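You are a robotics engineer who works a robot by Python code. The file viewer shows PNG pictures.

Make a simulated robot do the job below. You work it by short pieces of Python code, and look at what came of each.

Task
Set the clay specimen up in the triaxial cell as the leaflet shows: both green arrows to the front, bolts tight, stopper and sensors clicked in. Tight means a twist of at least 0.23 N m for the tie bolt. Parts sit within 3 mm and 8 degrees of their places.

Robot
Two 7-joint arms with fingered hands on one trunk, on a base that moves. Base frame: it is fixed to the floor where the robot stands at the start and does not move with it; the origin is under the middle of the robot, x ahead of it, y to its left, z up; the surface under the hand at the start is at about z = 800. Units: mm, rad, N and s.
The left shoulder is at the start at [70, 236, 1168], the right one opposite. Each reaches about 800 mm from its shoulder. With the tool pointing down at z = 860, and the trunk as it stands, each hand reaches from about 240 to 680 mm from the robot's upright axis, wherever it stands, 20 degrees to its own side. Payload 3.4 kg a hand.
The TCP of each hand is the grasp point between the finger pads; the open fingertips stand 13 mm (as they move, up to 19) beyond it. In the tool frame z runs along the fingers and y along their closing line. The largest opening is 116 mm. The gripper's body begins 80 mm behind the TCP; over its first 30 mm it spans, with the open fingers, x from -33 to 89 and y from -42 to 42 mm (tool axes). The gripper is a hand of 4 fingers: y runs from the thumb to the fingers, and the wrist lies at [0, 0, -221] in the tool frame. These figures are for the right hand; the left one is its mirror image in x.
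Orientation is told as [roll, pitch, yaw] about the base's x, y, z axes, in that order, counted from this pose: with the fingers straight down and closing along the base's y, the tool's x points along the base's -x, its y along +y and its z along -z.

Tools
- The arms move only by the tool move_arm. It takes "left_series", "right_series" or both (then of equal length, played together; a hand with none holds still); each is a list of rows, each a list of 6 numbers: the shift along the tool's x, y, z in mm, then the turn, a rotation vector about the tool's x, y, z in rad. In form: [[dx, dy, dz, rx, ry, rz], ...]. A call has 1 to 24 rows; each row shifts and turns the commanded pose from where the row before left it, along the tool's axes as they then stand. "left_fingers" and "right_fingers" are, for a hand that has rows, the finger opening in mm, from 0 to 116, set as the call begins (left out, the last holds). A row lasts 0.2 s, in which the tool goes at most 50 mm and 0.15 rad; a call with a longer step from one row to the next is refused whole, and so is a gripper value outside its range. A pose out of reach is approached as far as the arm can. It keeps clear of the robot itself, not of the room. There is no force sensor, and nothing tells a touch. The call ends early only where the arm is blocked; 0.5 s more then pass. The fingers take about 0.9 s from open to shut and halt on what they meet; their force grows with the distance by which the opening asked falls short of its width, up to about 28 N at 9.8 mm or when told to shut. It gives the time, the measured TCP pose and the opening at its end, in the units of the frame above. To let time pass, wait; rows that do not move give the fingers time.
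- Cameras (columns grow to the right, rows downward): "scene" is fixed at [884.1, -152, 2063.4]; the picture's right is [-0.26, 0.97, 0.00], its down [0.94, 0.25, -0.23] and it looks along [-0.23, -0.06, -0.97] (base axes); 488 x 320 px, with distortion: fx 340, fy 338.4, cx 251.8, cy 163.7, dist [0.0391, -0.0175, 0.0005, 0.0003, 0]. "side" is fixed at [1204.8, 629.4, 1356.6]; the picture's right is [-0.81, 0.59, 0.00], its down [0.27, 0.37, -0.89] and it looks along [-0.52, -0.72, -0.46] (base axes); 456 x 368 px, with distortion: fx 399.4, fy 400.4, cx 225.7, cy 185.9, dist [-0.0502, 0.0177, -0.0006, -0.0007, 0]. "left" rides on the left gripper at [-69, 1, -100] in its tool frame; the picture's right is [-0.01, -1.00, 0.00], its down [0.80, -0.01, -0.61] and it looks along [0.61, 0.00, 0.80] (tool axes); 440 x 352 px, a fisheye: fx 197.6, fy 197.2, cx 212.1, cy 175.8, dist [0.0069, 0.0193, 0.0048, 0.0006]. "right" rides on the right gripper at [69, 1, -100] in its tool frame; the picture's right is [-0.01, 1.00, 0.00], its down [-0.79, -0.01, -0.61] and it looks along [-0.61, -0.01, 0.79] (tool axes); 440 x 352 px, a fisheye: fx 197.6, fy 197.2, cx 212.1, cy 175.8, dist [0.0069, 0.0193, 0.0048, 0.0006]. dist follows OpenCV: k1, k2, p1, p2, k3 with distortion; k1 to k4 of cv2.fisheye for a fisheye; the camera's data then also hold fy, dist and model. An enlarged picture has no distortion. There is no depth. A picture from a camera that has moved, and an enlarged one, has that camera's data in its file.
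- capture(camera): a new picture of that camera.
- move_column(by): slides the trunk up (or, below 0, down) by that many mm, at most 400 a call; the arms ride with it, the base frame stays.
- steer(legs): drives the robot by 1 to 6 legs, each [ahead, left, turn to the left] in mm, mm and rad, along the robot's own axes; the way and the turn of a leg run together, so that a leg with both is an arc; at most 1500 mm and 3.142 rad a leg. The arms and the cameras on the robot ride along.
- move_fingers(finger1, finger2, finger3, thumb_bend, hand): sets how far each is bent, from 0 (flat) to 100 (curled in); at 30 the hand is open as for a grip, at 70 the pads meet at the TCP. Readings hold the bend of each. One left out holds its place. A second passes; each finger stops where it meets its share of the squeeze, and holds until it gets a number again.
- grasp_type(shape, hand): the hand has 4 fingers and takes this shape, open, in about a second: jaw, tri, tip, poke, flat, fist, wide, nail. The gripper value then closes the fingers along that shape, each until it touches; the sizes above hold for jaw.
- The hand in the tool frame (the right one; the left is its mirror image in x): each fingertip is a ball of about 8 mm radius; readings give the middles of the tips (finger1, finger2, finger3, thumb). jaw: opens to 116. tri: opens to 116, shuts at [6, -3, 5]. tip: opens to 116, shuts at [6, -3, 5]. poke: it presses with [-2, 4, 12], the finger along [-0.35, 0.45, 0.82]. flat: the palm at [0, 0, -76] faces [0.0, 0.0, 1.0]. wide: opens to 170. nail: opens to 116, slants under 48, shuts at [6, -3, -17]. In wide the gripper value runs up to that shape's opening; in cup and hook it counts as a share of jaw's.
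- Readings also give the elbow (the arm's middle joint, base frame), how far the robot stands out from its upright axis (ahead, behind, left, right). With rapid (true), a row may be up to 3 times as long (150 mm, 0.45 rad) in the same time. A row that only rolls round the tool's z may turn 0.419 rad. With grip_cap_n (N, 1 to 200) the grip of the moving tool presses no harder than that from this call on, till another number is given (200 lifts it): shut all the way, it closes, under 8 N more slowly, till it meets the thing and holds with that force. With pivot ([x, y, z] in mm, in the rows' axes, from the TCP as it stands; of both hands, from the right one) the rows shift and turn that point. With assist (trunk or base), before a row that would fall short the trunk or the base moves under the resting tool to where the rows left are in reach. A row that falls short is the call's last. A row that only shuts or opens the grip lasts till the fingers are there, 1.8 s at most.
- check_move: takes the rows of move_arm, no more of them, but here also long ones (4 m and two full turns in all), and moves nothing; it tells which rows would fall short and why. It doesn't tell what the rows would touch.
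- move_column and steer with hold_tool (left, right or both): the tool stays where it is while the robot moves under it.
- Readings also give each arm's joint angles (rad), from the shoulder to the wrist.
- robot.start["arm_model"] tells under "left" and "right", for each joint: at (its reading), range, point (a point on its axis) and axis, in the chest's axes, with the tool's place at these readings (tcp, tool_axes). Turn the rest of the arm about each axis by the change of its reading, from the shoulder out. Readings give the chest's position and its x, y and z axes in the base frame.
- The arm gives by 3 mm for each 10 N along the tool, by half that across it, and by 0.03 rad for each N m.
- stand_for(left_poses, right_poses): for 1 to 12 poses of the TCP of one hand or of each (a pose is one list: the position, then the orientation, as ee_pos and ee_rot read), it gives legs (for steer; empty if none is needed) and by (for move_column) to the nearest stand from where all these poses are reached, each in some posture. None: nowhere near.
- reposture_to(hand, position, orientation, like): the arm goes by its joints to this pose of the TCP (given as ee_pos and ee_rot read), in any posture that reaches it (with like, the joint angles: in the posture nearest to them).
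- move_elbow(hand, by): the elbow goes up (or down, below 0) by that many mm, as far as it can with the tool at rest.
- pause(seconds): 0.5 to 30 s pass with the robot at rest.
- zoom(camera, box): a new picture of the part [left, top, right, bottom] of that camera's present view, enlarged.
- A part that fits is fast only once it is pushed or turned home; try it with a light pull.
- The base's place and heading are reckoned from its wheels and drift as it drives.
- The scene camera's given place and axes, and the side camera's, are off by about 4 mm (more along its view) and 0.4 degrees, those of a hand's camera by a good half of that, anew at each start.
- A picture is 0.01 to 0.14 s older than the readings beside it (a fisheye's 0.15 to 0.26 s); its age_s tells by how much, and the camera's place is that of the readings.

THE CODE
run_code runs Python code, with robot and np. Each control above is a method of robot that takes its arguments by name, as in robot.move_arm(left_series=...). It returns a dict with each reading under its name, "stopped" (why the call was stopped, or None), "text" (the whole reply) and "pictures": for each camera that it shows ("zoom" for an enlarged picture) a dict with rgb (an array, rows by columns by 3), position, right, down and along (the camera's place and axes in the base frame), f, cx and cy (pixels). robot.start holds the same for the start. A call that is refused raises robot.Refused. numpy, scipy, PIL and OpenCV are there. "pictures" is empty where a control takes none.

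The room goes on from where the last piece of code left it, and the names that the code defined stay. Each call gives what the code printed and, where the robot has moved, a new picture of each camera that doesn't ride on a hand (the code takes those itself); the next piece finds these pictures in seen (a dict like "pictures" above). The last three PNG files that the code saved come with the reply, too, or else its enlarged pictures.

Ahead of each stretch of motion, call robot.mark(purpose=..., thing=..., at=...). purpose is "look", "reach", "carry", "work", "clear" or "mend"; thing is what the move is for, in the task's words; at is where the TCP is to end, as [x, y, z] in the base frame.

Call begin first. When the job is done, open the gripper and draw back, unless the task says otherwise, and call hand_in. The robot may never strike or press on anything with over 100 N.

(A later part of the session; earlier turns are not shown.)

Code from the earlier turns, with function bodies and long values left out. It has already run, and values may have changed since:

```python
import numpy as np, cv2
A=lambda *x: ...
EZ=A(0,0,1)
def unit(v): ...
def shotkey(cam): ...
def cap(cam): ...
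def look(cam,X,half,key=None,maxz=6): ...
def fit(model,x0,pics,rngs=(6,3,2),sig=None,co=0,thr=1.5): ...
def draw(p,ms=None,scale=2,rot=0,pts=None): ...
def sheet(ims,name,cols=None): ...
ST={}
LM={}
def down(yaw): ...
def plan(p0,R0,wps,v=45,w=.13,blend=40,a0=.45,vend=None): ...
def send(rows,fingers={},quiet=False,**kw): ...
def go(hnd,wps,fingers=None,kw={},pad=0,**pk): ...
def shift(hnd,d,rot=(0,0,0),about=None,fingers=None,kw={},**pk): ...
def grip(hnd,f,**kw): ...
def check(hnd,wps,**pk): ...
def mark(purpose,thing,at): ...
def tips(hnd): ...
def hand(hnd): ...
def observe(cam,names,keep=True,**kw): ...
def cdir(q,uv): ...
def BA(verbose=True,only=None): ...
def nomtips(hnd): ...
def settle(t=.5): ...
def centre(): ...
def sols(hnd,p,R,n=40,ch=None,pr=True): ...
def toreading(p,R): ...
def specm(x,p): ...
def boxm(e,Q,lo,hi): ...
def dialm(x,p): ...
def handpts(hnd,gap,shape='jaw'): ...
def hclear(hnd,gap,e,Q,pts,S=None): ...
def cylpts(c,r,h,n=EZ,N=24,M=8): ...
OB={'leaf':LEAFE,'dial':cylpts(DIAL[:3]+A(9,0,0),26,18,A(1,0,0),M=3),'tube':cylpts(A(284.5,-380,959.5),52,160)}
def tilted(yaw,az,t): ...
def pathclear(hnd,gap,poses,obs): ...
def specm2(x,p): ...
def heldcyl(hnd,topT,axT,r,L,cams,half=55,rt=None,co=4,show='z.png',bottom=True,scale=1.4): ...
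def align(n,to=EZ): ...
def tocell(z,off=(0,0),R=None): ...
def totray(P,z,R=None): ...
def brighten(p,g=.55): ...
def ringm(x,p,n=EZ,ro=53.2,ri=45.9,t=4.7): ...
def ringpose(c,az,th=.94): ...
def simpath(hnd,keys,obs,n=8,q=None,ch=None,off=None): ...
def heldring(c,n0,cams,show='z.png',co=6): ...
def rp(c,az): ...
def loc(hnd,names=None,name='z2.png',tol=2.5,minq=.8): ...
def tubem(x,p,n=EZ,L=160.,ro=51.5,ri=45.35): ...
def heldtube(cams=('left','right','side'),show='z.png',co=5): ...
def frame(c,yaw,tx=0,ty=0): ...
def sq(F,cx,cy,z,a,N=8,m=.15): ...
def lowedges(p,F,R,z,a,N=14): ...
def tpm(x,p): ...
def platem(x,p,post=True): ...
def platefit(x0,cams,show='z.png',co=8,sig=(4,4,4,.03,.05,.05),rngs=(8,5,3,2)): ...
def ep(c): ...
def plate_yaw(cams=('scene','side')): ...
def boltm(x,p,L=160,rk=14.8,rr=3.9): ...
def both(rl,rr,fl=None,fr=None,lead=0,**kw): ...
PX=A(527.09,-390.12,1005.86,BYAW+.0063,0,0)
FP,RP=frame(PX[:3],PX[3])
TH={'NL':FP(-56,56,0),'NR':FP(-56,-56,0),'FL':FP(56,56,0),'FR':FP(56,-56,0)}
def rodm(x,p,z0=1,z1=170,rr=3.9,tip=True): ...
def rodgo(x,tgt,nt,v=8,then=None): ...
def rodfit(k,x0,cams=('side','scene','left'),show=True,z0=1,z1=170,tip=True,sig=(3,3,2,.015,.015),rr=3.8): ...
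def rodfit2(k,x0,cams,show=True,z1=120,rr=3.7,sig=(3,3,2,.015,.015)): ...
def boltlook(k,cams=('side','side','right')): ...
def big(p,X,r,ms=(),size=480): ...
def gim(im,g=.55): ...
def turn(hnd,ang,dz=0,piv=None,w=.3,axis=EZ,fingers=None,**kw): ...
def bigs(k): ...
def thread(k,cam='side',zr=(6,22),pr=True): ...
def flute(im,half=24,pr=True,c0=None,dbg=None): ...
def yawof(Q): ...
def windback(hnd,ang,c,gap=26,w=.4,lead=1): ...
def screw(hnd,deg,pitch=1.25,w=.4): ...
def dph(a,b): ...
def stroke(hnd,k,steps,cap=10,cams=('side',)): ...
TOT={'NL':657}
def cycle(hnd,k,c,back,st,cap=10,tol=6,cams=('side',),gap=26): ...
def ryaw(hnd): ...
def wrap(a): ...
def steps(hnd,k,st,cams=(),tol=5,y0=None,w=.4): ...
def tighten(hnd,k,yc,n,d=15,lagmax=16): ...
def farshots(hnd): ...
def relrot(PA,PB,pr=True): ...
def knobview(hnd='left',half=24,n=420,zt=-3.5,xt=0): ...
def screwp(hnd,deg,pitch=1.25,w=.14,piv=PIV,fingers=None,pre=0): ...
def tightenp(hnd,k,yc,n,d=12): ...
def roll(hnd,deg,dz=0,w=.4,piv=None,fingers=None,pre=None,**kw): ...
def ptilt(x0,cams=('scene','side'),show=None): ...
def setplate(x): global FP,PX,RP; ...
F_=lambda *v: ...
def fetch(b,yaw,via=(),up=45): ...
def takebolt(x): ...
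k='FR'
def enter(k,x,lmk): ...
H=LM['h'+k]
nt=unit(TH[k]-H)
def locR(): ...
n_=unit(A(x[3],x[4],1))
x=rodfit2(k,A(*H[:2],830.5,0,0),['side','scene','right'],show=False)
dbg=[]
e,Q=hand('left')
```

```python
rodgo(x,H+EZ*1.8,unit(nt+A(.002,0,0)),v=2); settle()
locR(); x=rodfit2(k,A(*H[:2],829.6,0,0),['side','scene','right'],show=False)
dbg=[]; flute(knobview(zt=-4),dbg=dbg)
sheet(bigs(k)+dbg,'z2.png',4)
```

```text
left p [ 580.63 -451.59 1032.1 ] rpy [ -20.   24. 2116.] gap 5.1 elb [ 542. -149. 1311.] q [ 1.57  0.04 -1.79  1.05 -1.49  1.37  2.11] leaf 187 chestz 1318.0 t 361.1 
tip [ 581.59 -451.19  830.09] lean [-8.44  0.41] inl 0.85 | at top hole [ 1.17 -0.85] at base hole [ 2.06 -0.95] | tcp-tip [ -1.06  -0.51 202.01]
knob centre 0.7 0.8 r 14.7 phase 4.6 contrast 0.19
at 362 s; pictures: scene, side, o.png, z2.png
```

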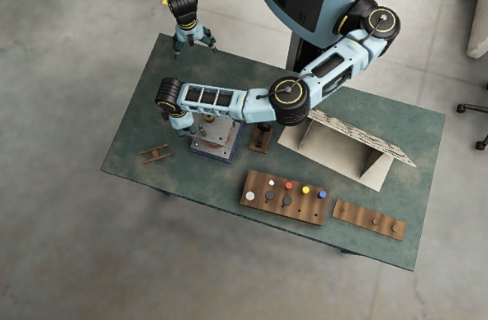

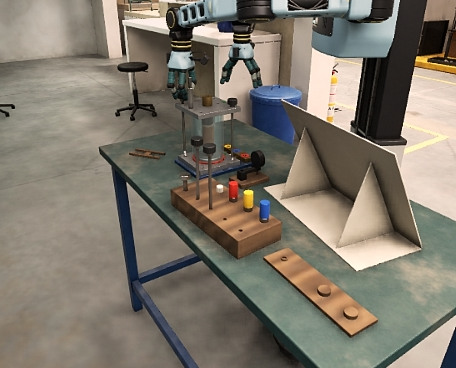

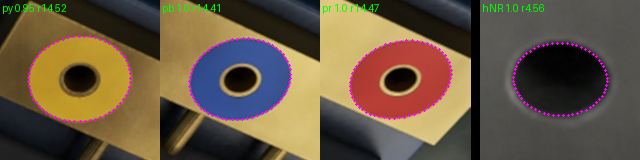

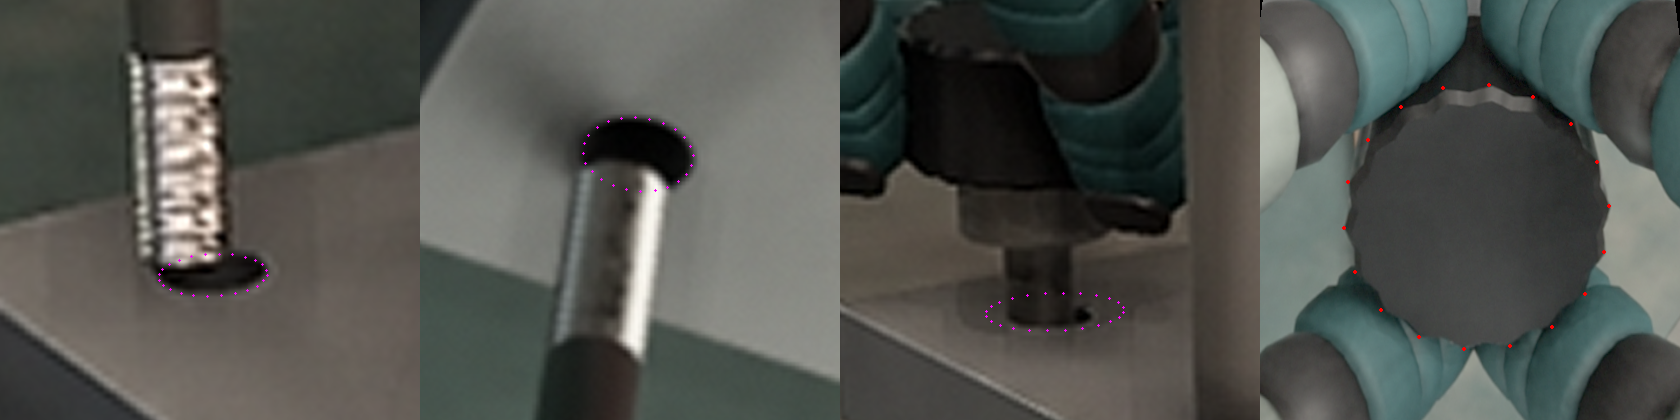

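```python
shift('left',A(-1.6,.8,-.6),v=2); settle()
locR(); x=rodfit2(k,A(*H[:2],829.6,0,0),['side','scene','right'],show=False)
sheet(bigs(k),'z2.png',4)
```

```text
left p [ 578.52 -449.5  1031.7 ] rpy [ -20.   24. 2116.] gap 5.1 elb [ 542. -148. 1311.] q [ 1.57  0.04 -1.8   1.07 -1.49  1.36  2.12] leaf 187 chestz 1318.0 t 362.6 
tip [ 580.46 -450.74  829.77] lean [-14.27   2.74] inl 0.84 | at top hole [-0.99  0.  ] at base hole [ 0.93 -0.51] | tcp-tip [ -2.04   1.14 201.93]
at 363 s; pictures: scene, side, o.png, z2.png
```

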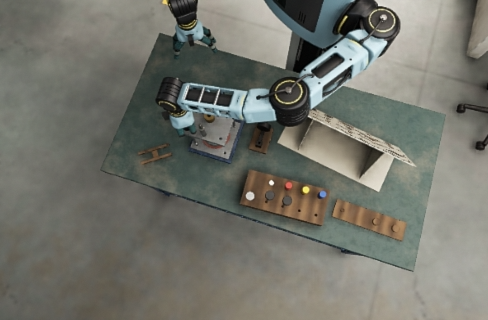

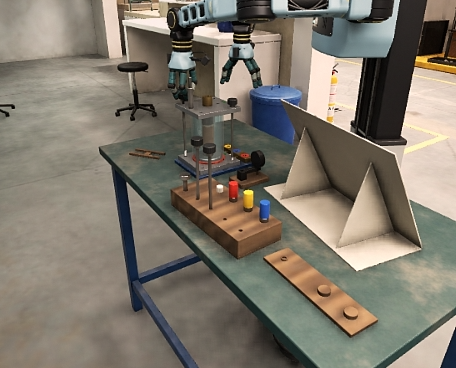

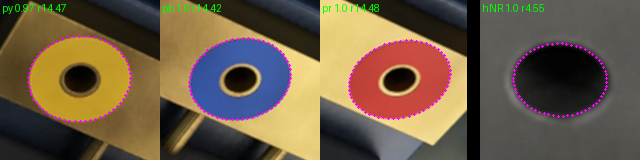

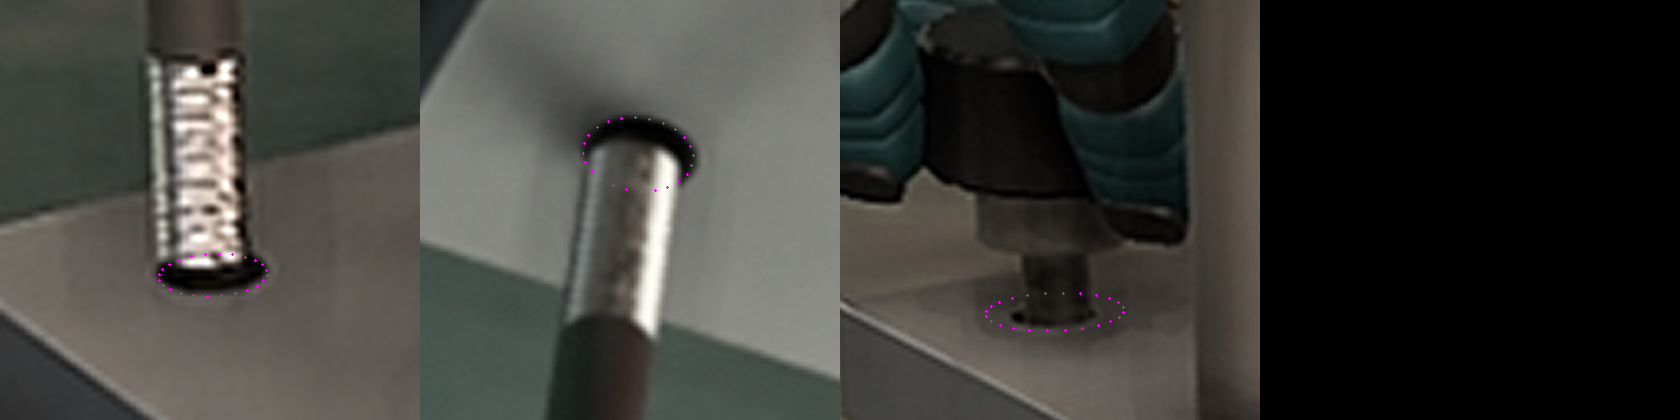

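```python
shift('left',A(0,.1,-4.0),rot=A(0,.003,0),about=TH[k],v=2); settle()
locR(); x=rodfit2(k,A(*H[:2],827,0,0),['side','scene','right'],show=False); thread(k,'right'); thread(k)
dbg=[]; flute(knobview(zt=-4),dbg=dbg)
sheet(bigs(k)+dbg,'z2.png',4)
```

```text
left p [ 579.13 -451.1  1028.8 ] rpy [ -20.   24. 2116.] gap 3.9 elb [ 542. -150. 1310.] q [ 1.56  0.04 -1.8   1.07 -1.5   1.36  2.12] leaf 187 chestz 1318.7 t 364.4 
tip [ 579.84 -450.65  827.81] lean [-7.05 -1.01] inl 0.84 | at top hole [-0.36 -0.57] at base hole [ 0.28 -0.41] | tcp-tip [ -0.62  -0.45 200.99]
right thread top 15.60 step -35.9
side thread top 16.00 step -101.8
knob centre 0.8 0.8 r 14.6 phase 4.6 contrast 0.14
at 365 s; pictures: scene, side, o.png, z2.png
```

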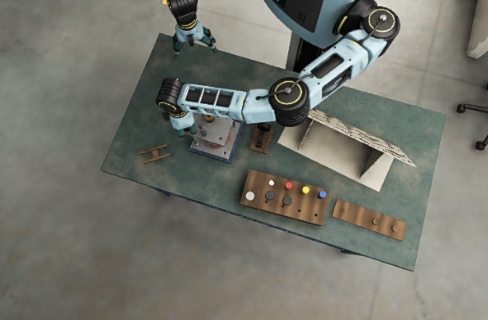

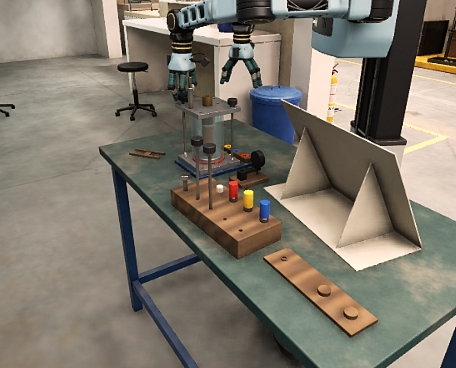

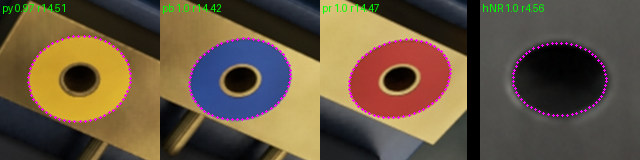

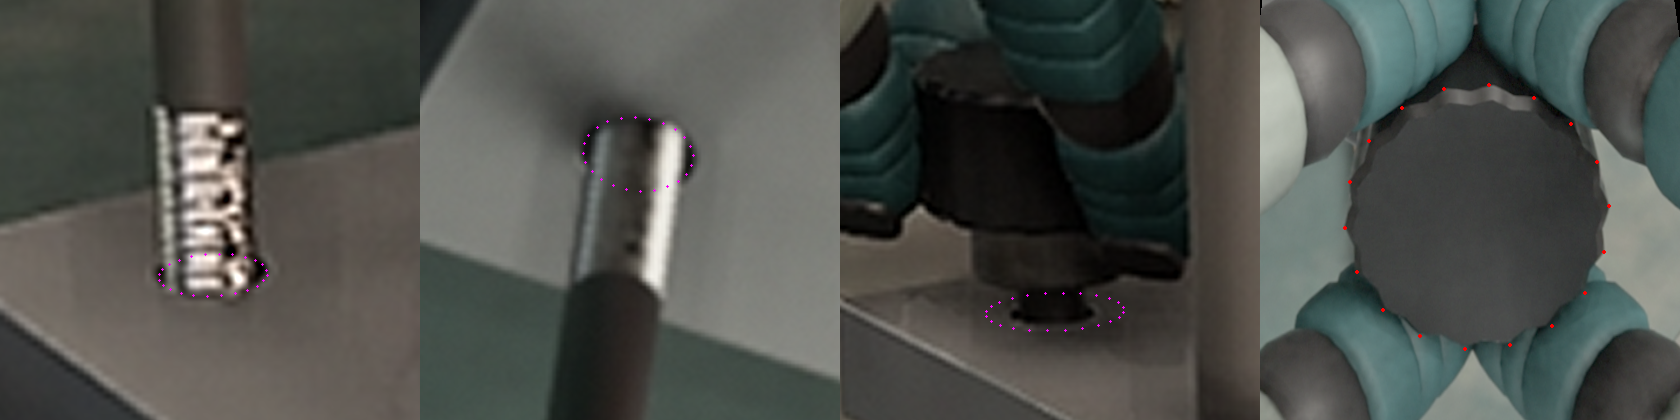

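```python
mark('work','tie bolt',A(*TH[k][:2],1026))
turn('left',-np.radians(76),dz=-.3,w=.14); TOT[k]=76; settle()
locR(); thread(k,'right'); thread(k)
dbg=[]; flute(knobview(zt=-4),dbg=dbg)
sheet(dbg+[big(look(c,FP(58.2,-15,60),60),FP(58.2,-15,60),60,size=500) for c in('side','scene')]+[draw(cap('left'),[],scale=1.1)],'z2.png',4)
```

```text
left p [ 578.71 -449.   1027.2 ] rpy [-17.  22. 795.] gap 4.3 elb [ 544. -142. 1303.] q [ 1.54  0.07 -1.76  1.07 -1.51  1.36  0.78] leaf 182 chestz 1317.7 t 367.5 
right thread top 15.30 step -38.1
side thread top 14.75 step -123.7
knob centre 0.9 2.0 r 14.8 phase 4.8 contrast 0.11
at 368 s; pictures: scene, side, o.png, z2.png
```

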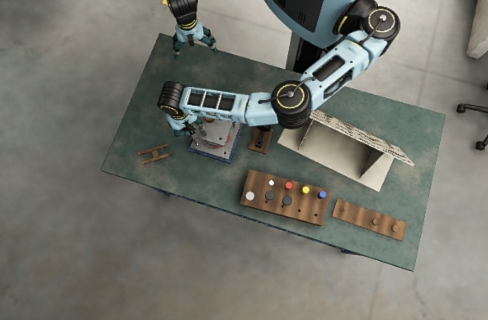

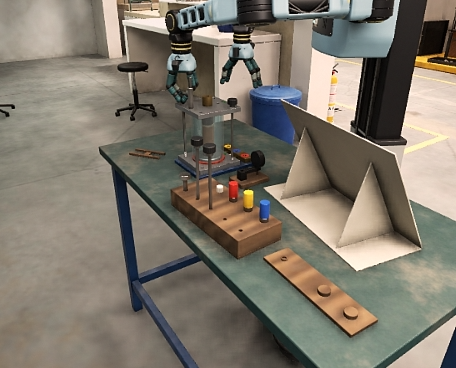

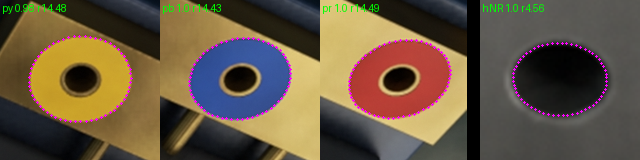

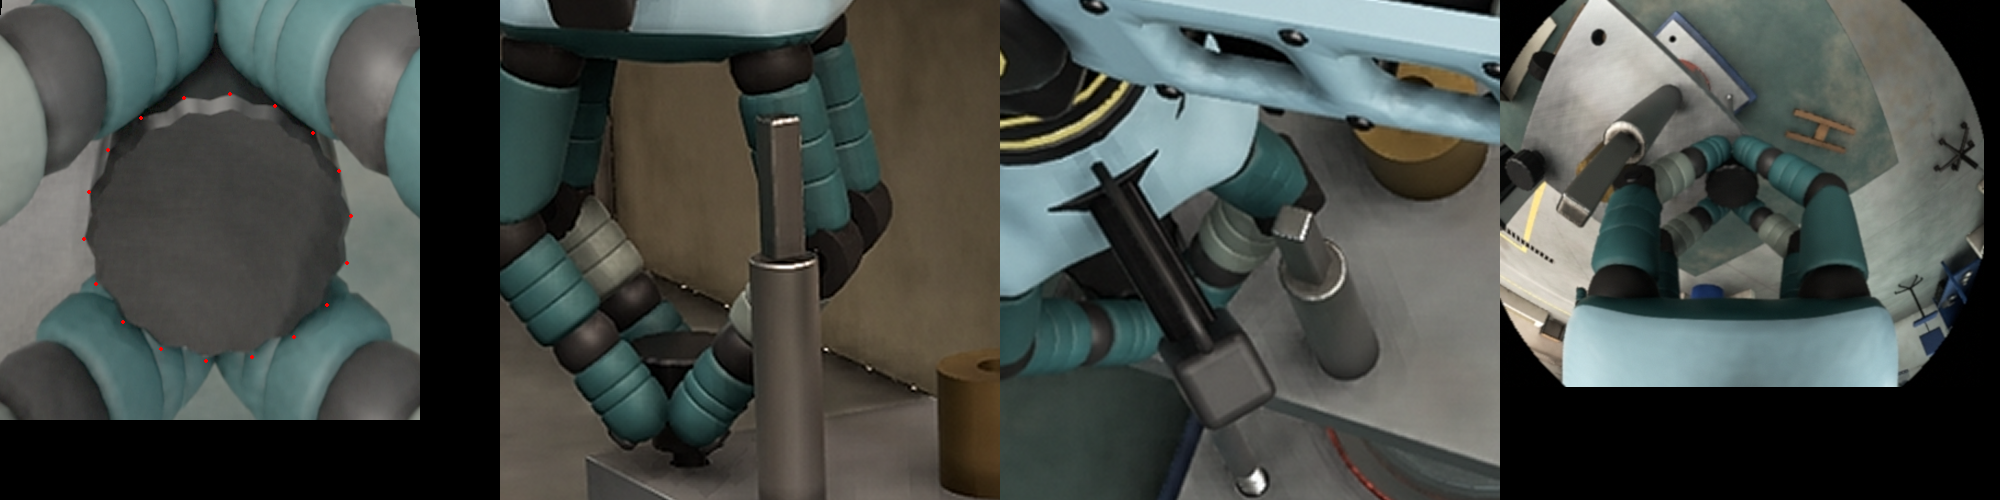

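```python
def knobtop(k): return 1028.7+(1745-TOT[k])*1.25/360
def knoboff(k,xt=0,dbg=None,hnd='left'):
    e,Q=hand(hnd); zt=e[2]-knobtop(k)
    import io,contextlib
    s=io.StringIO()
    with contextlib.redirect_stdout(s): ph=flute(knobview(hnd,zt=zt,xt=xt),dbg=dbg)
    t=s.getvalue().split(); cx,cy,r=float(t[2]),float(t[3]),float(t[5])
    print('   knob in tool x %.1f y %.1f top z %.1f r %.1f phase %.1f'%(xt+cy,-cx,zt,r,ph)); return A(cy,-cx,zt+3),ph
e,Q=hand('left')
windback('left',2.23-yawof(Q),A(579.4,-450.2,knobtop(k)-3),gap=24,lead=2,w=.35); settle()
dbg=[]; off,ph=knoboff(k,dbg=dbg)
sheet(dbg+[big(look(c,FP(58.2,-15,60),60),FP(58.2,-15,60),60,size=500) for c in('side','scene')]+[draw(cap('left'),[],scale=1.1)],'z2.png',4)
```

```text
left p [ 579.72 -450.6  1032.5 ] rpy [   0.   -1. 2226.] gap 24.6 elb [ 539. -151. 1312.] q [ 1.57  0.03 -1.8   1.02 -1.45  1.37  2.19] leaf 188 chestz 1318.7 t 370.1 
   knob in tool x -2.1 y 0.1 top z -2.1 r 14.4 phase 1.9
at 371 s; pictures: scene, side, z2.png
```

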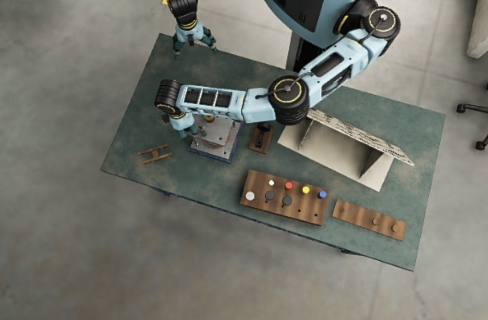

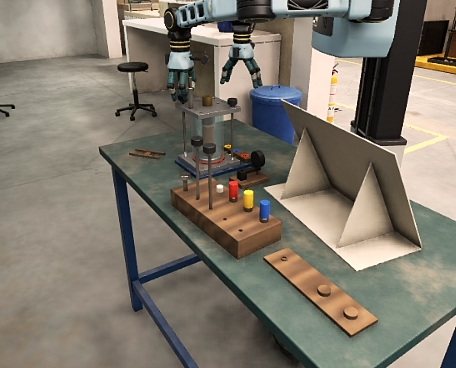

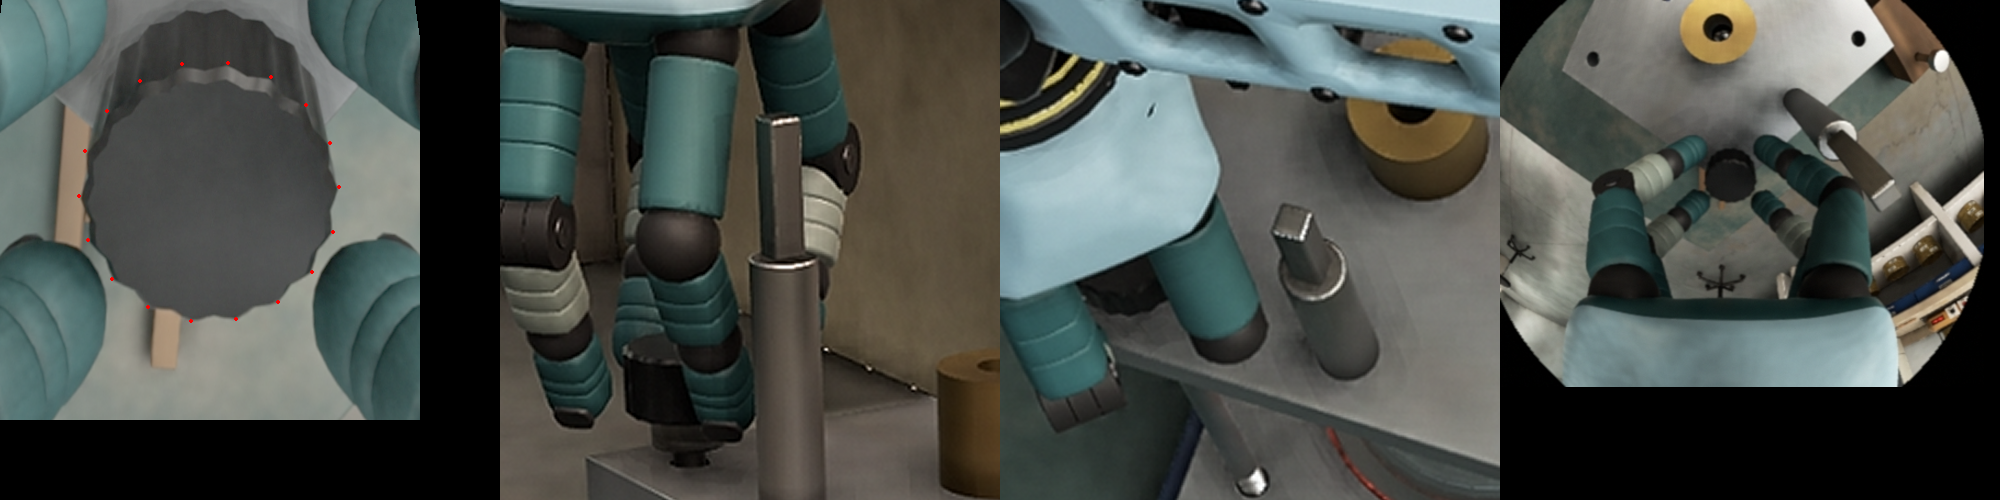

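```python
import io,contextlib
@contextlib.contextmanager
def hush():
    with contextlib.redirect_stdout(io.StringIO()): yield
def ratchet(k,n,deg=84,corr=None,check_last=True,gap=24,w=.38):
    """starts open at the wound-back end, ends there too"""
    for j in range(n):
        pre=[[0]*6] if corr is None else [[*corr,0,0,0],[0]*6]; corr=None
        with hush():
            r=roll('left',deg,dz=1.25*deg/360,fingers=0,pre=pre,w=w); ya=ryaw('left'); ga=ST['left_finger_gap']; assert not r['stopped'],r['stopped']
            TOT[k]+=deg
            r=roll('left',-deg,fingers=gap,pre=[[0]*6],w=w); assert not r['stopped'],r['stopped']
        print('stroke',TOT[k],'yaw %.3f..%.3f'%(ya,ryaw('left')),'gap %.1f'%ga,'t',ST['time_s'])
    if check_last:
        settle(); dbg=[]; off,ph=knoboff(k,dbg=dbg); locR(); thread(k,'right'); print('   expected thread top %.2f'%(15.75-TOT[k]*1.25/360)); return off,dbg
send({'left':[[-1.5,0,.7,0,0,-.024]]})
off,dbg=ratchet(k,4)
sheet(dbg+bigs(k),'z2.png',4)
```

```text
left p [ 579.11 -448.8  1031.6 ] rpy [  -2.   -1. 2251.] gap 24.6 elb [ 540. -150. 1311.] q [ 1.57  0.03 -1.8   1.03 -1.45  1.37  2.22] leaf 188 chestz 1318.7 t 371.2 
stroke 160 yaw 0.776..2.250 gap 1.7 t 376.1
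stroke 244 yaw 0.776..2.247 gap 3.8 t 381.0
stroke 328 yaw 0.775..2.249 gap 0.0 t 385.8
stroke 412 yaw 0.773..2.248 gap 0.3 t 390.8
   knob in tool x 0.1 y -0.5 top z -2.3 r 14.4 phase 0.6
right thread top 14.20 step -44.8
   expected thread top 14.32
at 391 s; pictures: scene, side, o.png, z2.png
```

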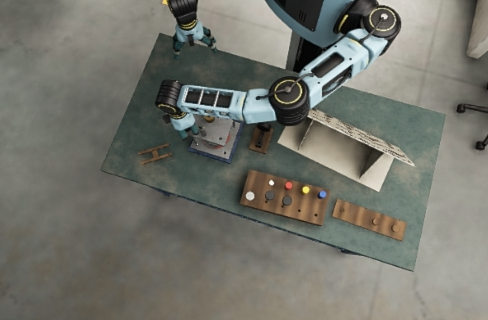

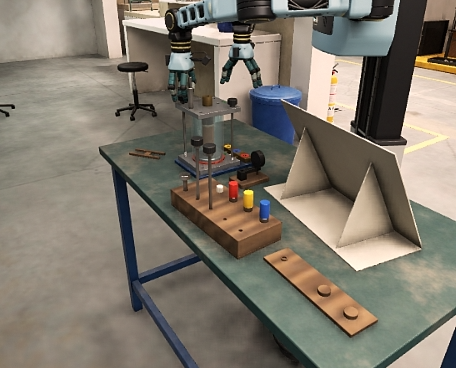

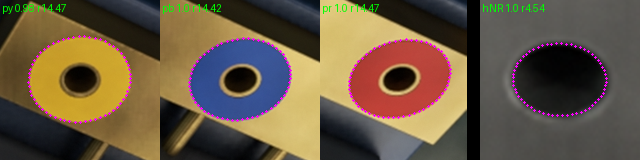

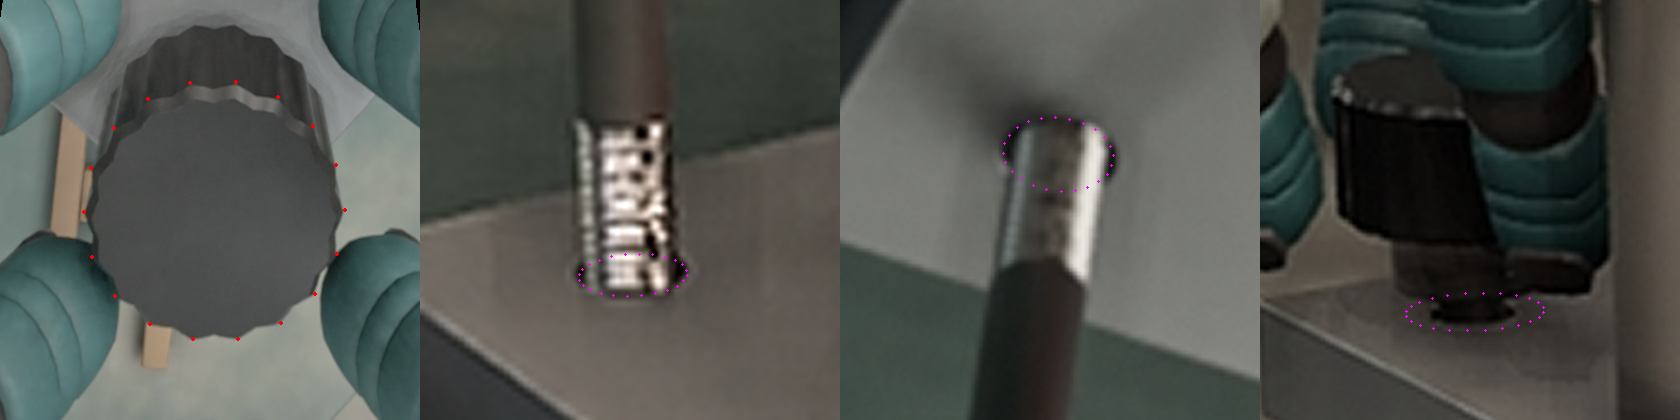

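```python
off,dbg=ratchet(k,6)
c_=off*A(1,1,0); c_=c_ if np.linalg.norm(c_)>1.2 else None
off,dbg2=ratchet(k,5,corr=c_)
PXT=ptilt(PX)
sheet(dbg+dbg2+bigs(k)[1:],'z2.png',4)
```

```text
stroke 496 yaw 0.774..2.247 gap 2.8 t 396.0
stroke 580 yaw 0.779..2.246 gap 1.5 t 402.0
stroke 664 yaw 0.780..2.245 gap 0.8 t 408.0
stroke 748 yaw 0.776..2.246 gap 1.1 t 413.0
stroke 832 yaw 0.779..2.247 gap 1.6 t 418.3
stroke 916 yaw 0.779..2.247 gap 2.9 t 423.2
   knob in tool x 0.0 y 0.3 top z -2.4 r 14.6 phase 4.2
right thread top 12.70 step -39.0
   expected thread top 12.57
stroke 1000 yaw 0.777..2.249 gap 0.0 t 428.7
stroke 1084 yaw 0.777..2.246 gap 3.1 t 433.4
stroke 1168 yaw 0.774..2.247 gap 0.0 t 438.1
stroke 1252 yaw 0.777..2.253 gap 0.0 t 443.1
stroke 1336 yaw 0.776..2.246 gap 1.9 t 448.0
   knob in tool x 0.1 y 0.6 top z -2.9 r 14.5 phase 0.0
right thread top 11.25 step -41.6
   expected thread top 11.11
plate centre [ 527.06 -390.22 1005.83] yaw-base mrad -1.2 tilt [-1.99  3.37] {'inl': 0.56, 'med': 0.43, 'sd': array([0.08, 0.12, 0.07, 0.  , 0.  , 0.  ])}
at 449 s; pictures: scene, side, o.png, z2.png
```

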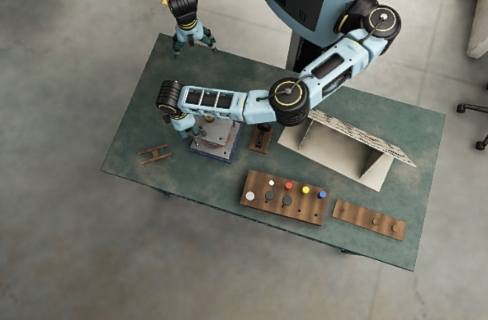

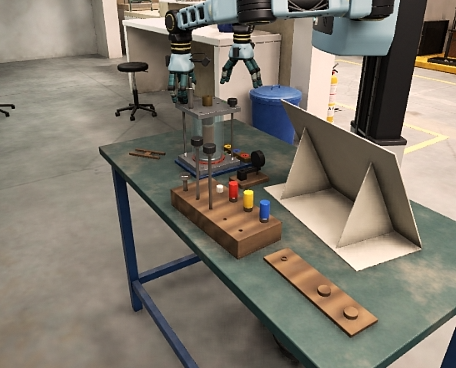

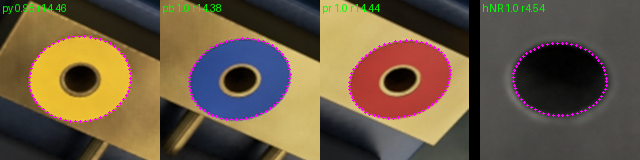

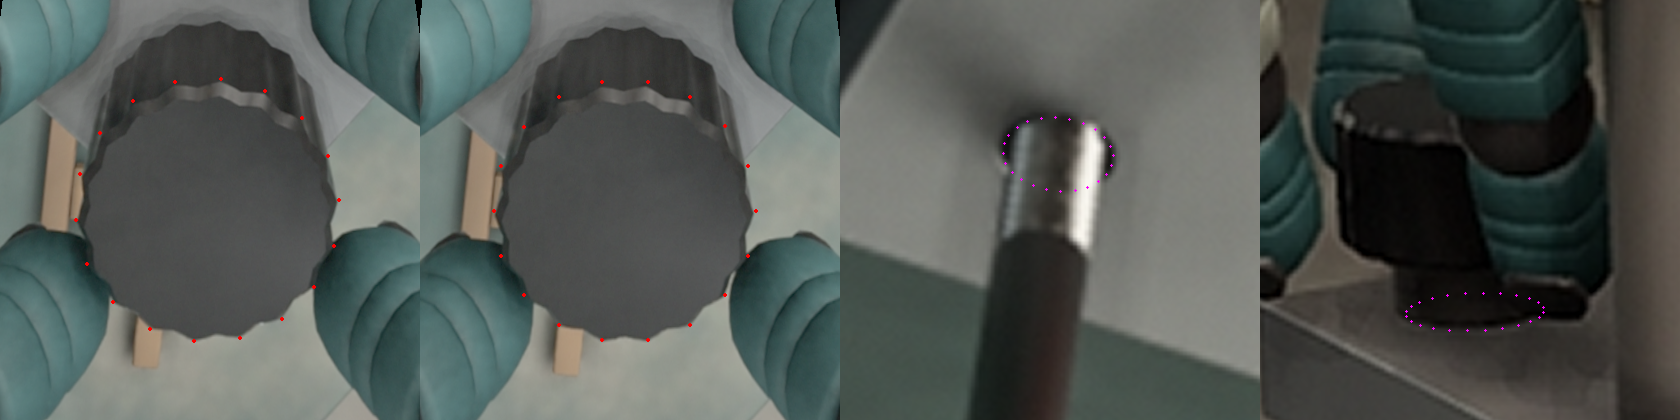

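```python
ratchet(k,1,check_last=False)
roll('left',84,dz=.29,fingers=0,pre=[[0]*6],w=.38); TOT[k]+=84
mark('clear','tie bolt',A(*TH[k][:2],1125))
grip('left',30); settle(); locR(); thread(k,'right'); PXT=ptilt(PX)
ims=bigs(k)
def fetch(b,yaw,via):
    e,Q=hand('left'); G=A(*LM[b][:2],1013)
    wps=[*via,(A(700,G[1]-55,1085),down(yaw)),(G+EZ*48,down(yaw)),(G+EZ*22,down(yaw))]
    ps=plan(e,Q,wps,v=42,blend=30); fine=plan(e,Q,wps,v=8,blend=30); cl=pathclear('left',34,fine,{n_:OB[n_] for n_ in('post','bush','leaf')}); print(cl,len(ps))
    assert min(v[0] for v in cl.values())>3
    mark('reach','tie bolt',G)
    go('left',wps,fingers=34,v=42,blend=30); settle()
    o=loc('left',[s for s in('blu','yel','red','stop','pist')],name='o.png')
    ps=[look('left',LM[b]-EZ*15,45),look('side',LM[b]-EZ*80,95)]
    x,i=fit(lambda x,p:boltm(x,p,rk=14.5,rr=3.7),[*LM[b][:2],1016.6,0,0],ps,co=4,sig=(3,3,.5,.02,.02)); print('knob',x[:3],x[3:]*1e3,i['inl'],'rel',x[:3]-hand('left')[0])
    sheet([draw(p,scale=1.35) for p in ps],'z.png'); return x
sheet(ims,'z2.png')
e,Q=hand('left')
x=fetch('b2',2.45,[(e+EZ*55+A(1,-3,0),down(1.0)),(e+EZ*108,down(1.3)),(A(615,-370,1135),down(1.7))])
```

```text
stroke 1420 yaw 0.772..2.244 gap 1.5 t 453.5
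left p [ 578.61 -448.9  1026.3 ] rpy [  0.   1. 784.] gap 4.4 elb [ 542. -149. 1304.] q [ 1.54  0.04 -1.77  1.03 -1.5   1.38  0.76] leaf 183 chestz 1319.3 t 456.1 
left p [ 578.21 -448.6  1026.8 ] rpy [  2.   3. 784.] gap 30.5 elb [ 541. -150. 1303.] q [ 1.54  0.04 -1.77  1.03 -1.5   1.38  0.76] leaf 182 chestz 1318.6 t 457.2 
right thread top 10.70 step -35.7
plate centre [ 527.09 -390.33 1005.83] yaw-base mrad 1.0 tilt [-2.88  5.24] {'inl': 0.56, 'med': 0.46, 'sd': array([0.09, 0.12, 0.07, 0.  , 0.  , 0.  ])}
{'post': (6.4, [-19.0, 36.0, -10.0]), 'bush': (17.9, [-19.0, 41.0, -17.0]), 'leaf': (188.9, [-19.0, 57.0, -39.0])} 17
left p [ 729.61  -84.16 1033.5 ] rpy [   0.    3. 2451.] gap 34.1 elb [ 551.  157. 1324.] q [ 1.72  1.21 -1.94  1.7  -1.55  1.34  1.91] leaf 197 chestz 1316.8 t 462.4 
left located by ['yel', 'stop']
left p [ 728.86  -83.77 1034.66] rpy [   1.    3. 2450.] gap 34.1 elb [ 551.  157. 1324.] q [ 1.72  1.21 -1.94  1.7  -1.55  1.33  1.91] leaf 197 chestz 1316.8 t 462.9 
knob [ 729.04  -82.6  1016.71] [0.57 2.43] 0.81 rel [  0.18   1.17 -17.96]
at 463 s; pictures: scene, side, z2.png, o.png, z.png
```

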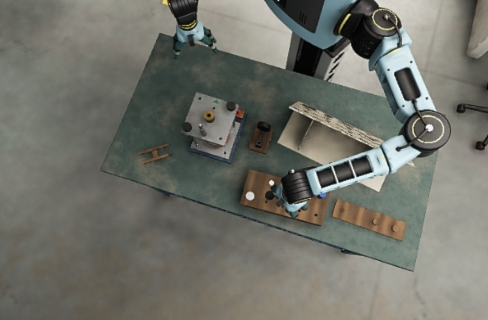

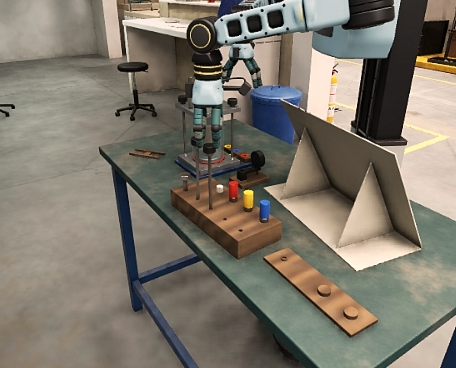

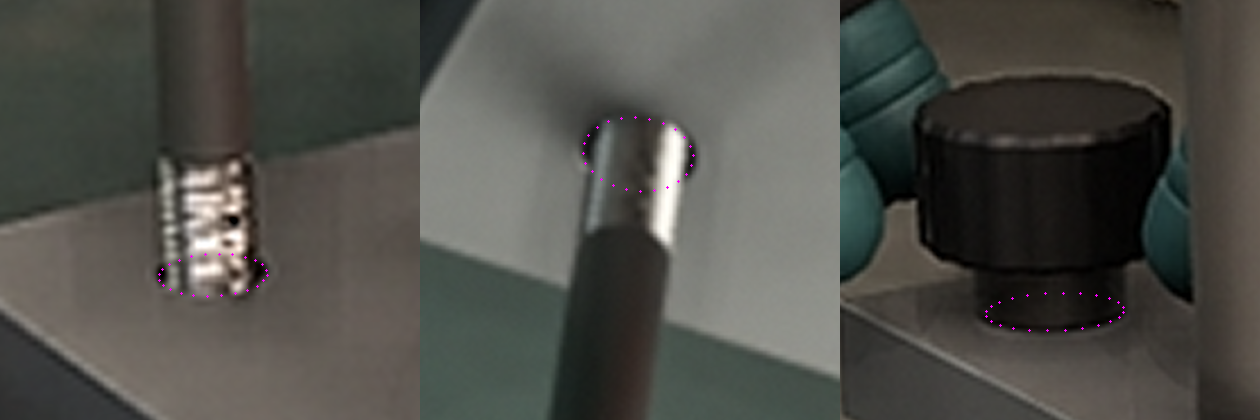

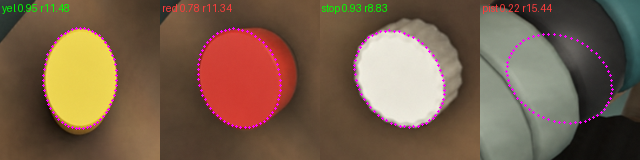

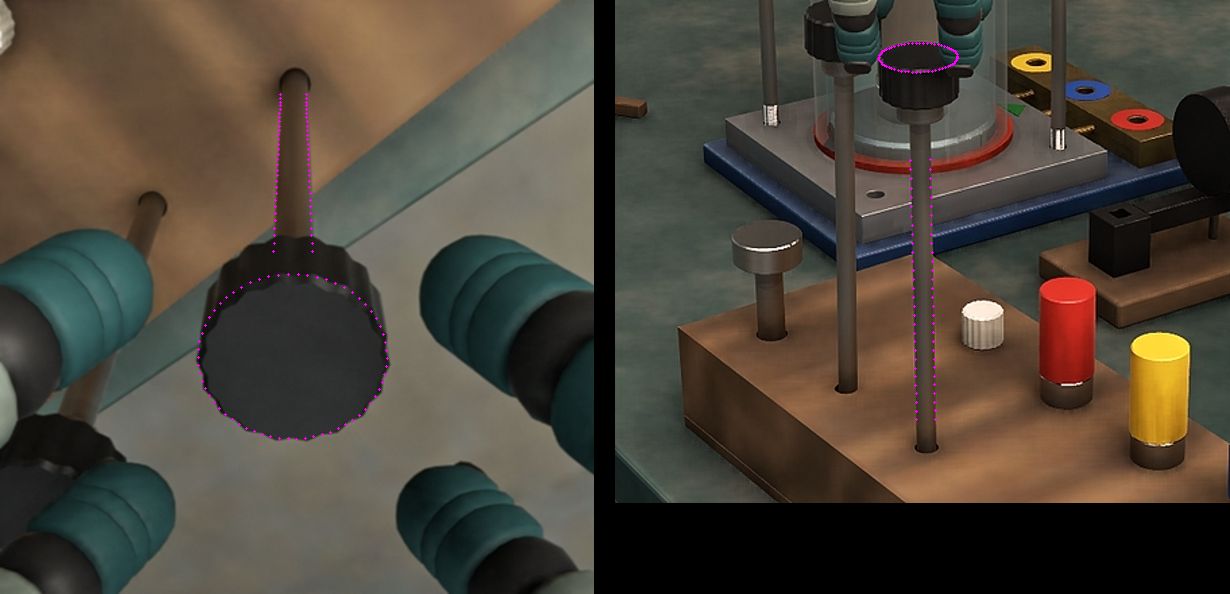

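```python
def takebolt(x):
    e,Q=hand('left'); KB=x[:3].copy()
    go('left',[(KB-EZ*2.3,down(yawof(Q)))],v=8)
    grip('left',0,grip_cap_n=10); settle()
    e,Q=hand('left'); print(((tips('left')-e)@Q).round(1).tolist())
    dbg=[]; flute(knobview(),dbg=dbg); return KB,dbg
setplate(ptilt(PX,show='z2.png'))
KB,dbg=takebolt(x); k='NR'
mark('carry','tie bolt',A(*TH[k][:2],1030))
shift('left',A(0,0,26),v=10); settle()
e,Q=hand('left'); print(((tips('left')-e)@Q).round(1).tolist()); flute(knobview(),dbg=dbg)
sheet(dbg+[big(look('side',KB-EZ*60,110),KB-EZ*60,120,size=420)],'z.png',3)
wps=[(A(e[0],e[1],1135),None),(A(680,-105,1210),None),(A(590,-225,1254),None),(A(505,-345,1254),None),(A(475,-430,1252),None),(A(*TH[k][:2],1232),down(2.45))]
ps=plan(e,Q,wps,v=8,blend=30); P=np.array([p for p,_ in ps]); T=P-EZ*205
for n_,c_,zt_ in(('post',FP(58.2,0,0),1098),('bush',FP(0,0,0),1034),('NL',TH['NL'],1030),('b1',LM['b1'],1017)):
    m=T[:,2]<zt_+8; print(n_,np.linalg.norm(T[m,:2]-c_[:2],axis=1).min())
check('left',wps,v=38,blend=30)
```

```text
plate centre [ 527.09 -390.42 1005.52] yaw-base mrad -0.5 tilt [-4.26  0.81] {'inl': 0.49, 'med': 0.19, 'sd': array([0.07, 0.06, 0.11, 0.  , 0.  , 0.  ])}
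left p [ 729.89  -81.46 1013.5 ] rpy [   0.    3. 2451.] gap 34.1 elb [ 553.  155. 1319.] q [ 1.68  1.2  -1.95  1.69 -1.57  1.29  1.91] leaf 193 chestz 1316.8 t 464.4 
left p [ 728.4   -82.67 1015.4 ] rpy [   0.    3. 2451.] gap 1.3 elb [ 552.  155. 1320.] q [ 1.68  1.2  -1.95  1.69 -1.56  1.29  1.91] leaf 193 chestz 1316.8 t 466.2 
[[-19.5, 6.8, 5.4], [18.6, 8.1, 4.4], [18.8, -7.3, 5.5], [-19.0, -7.4, 3.0]]
knob centre 1.0 -0.7 r 13.9 phase 17.0 contrast 0.24
left p [ 728.6   -82.87 1039.7 ] rpy [   0.    3. 2451.] gap 1.7 elb [ 550.  160. 1324.] q [ 1.72  1.22 -1.92  1.71 -1.55  1.35  1.91] leaf 197 chestz 1316.8 t 468.3 
[[-18.7, 5.5, 3.4], [18.6, 8.1, 4.4], [19.0, -8.1, 3.9], [-19.0, -7.4, 3.0]]
knob centre 1.7 -0.9 r 13.9 phase 16.5 contrast 0.24
post 91.39354196049986
bush 69.91214036170626
NL 107.13174715476312
b1 50.3372056970312
18 rows: every row is in reach
left fingertips at the last pose, as now bent (base frame): [[448.0, -435.0, 1228.0], [475.0, -462.0, 1227.0], [485.0, -450.0, 1227.0], [455.0, -426.0, 1229.0]]
at 469 s; pictures: scene, side, z2.png, z.png
```

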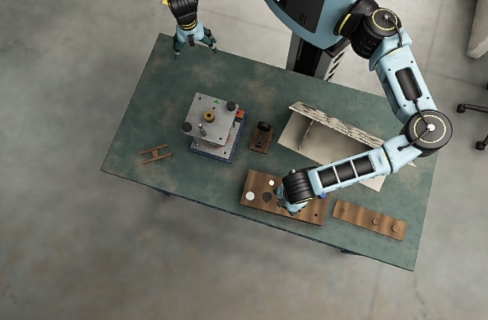

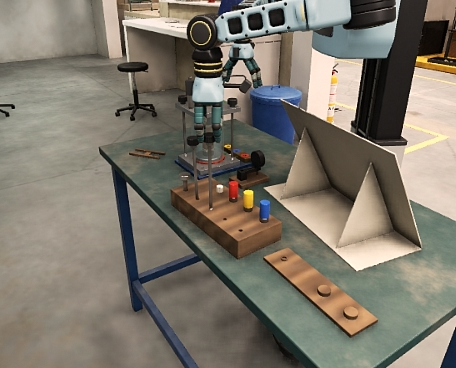

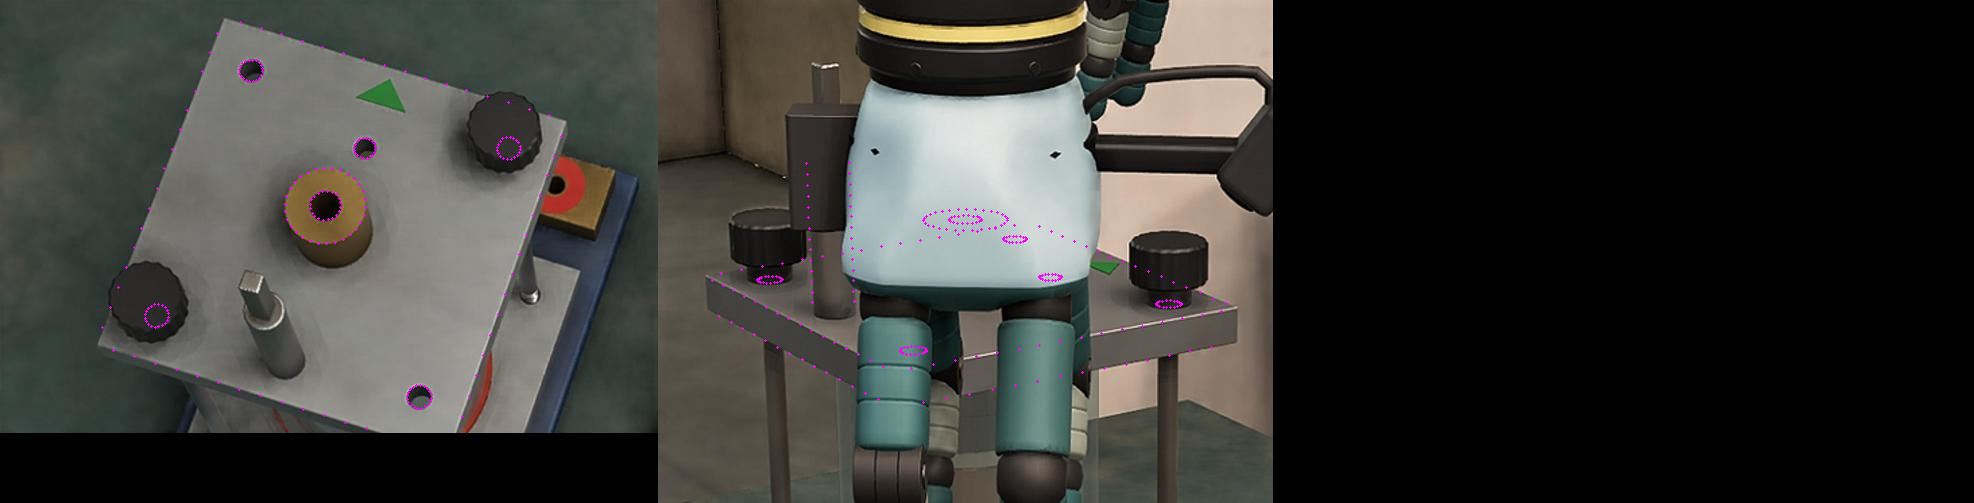

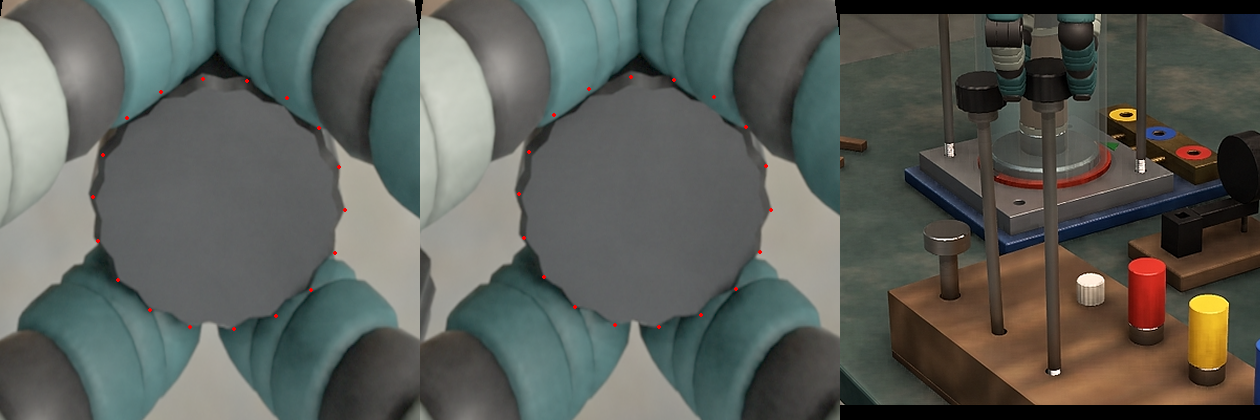

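```python
go('left',wps,v=38,blend=30); settle(.8)
setplate(ptilt(PX))
o=loc('left',['vent','tFL','bush','py','pb'],name='o.png')
e,Q=hand('left'); print(((tips('left')-e)@Q).round(1).tolist())
nt=unit(TH[k]-LM['h'+k]); print(nt*1e3)
x=rodfit(k,A(e[0],e[1],e[2]-205.5,0,0),sig=(4,4,3,.03,.03))
```

```text
left p [ 466.59 -445.22 1231.5 ] rpy [   0.   -2. 2451.] gap 1.5 elb [ 518. -142. 1431.] q [ 1.99  0.02 -1.66  1.3  -1.15  1.61  2.71] leaf 241 chestz 1322.4 t 473.5 
plate centre [ 527.23 -390.14 1005.89] yaw-base mrad 0.0 tilt [-3.11  4.34] {'inl': 0.77, 'med': 0.32, 'sd': array([0.06, 0.06, 0.06, 0.  , 0.  , 0.  ])}
left located by ['vent', 'tFL', 'bush', 'py', 'pb']
left p [ 467.88 -443.88 1232.44] rpy [   1.   -1. 2452.] gap 1.5 elb [ 518. -142. 1431.] q [ 1.99  0.02 -1.66  1.3  -1.15  1.61  2.71] leaf 241 chestz 1322.4 t 474.3 
[[-18.7, 5.5, 3.4], [19.2, 6.9, 2.4], [18.3, -7.3, 3.8], [-19.0, -7.4, 3.0]]
[  2.14   5.63 999.98]
tip [ 465.69 -444.28 1026.05] lean [16.74 -3.69] inl 0.29 | at top hole [-2.82 -1.3 ] at base hole [-5.42  0.36] | tcp-tip [  2.18   0.4  206.39]
at 474 s; pictures: scene, side, o.png, z.png
```

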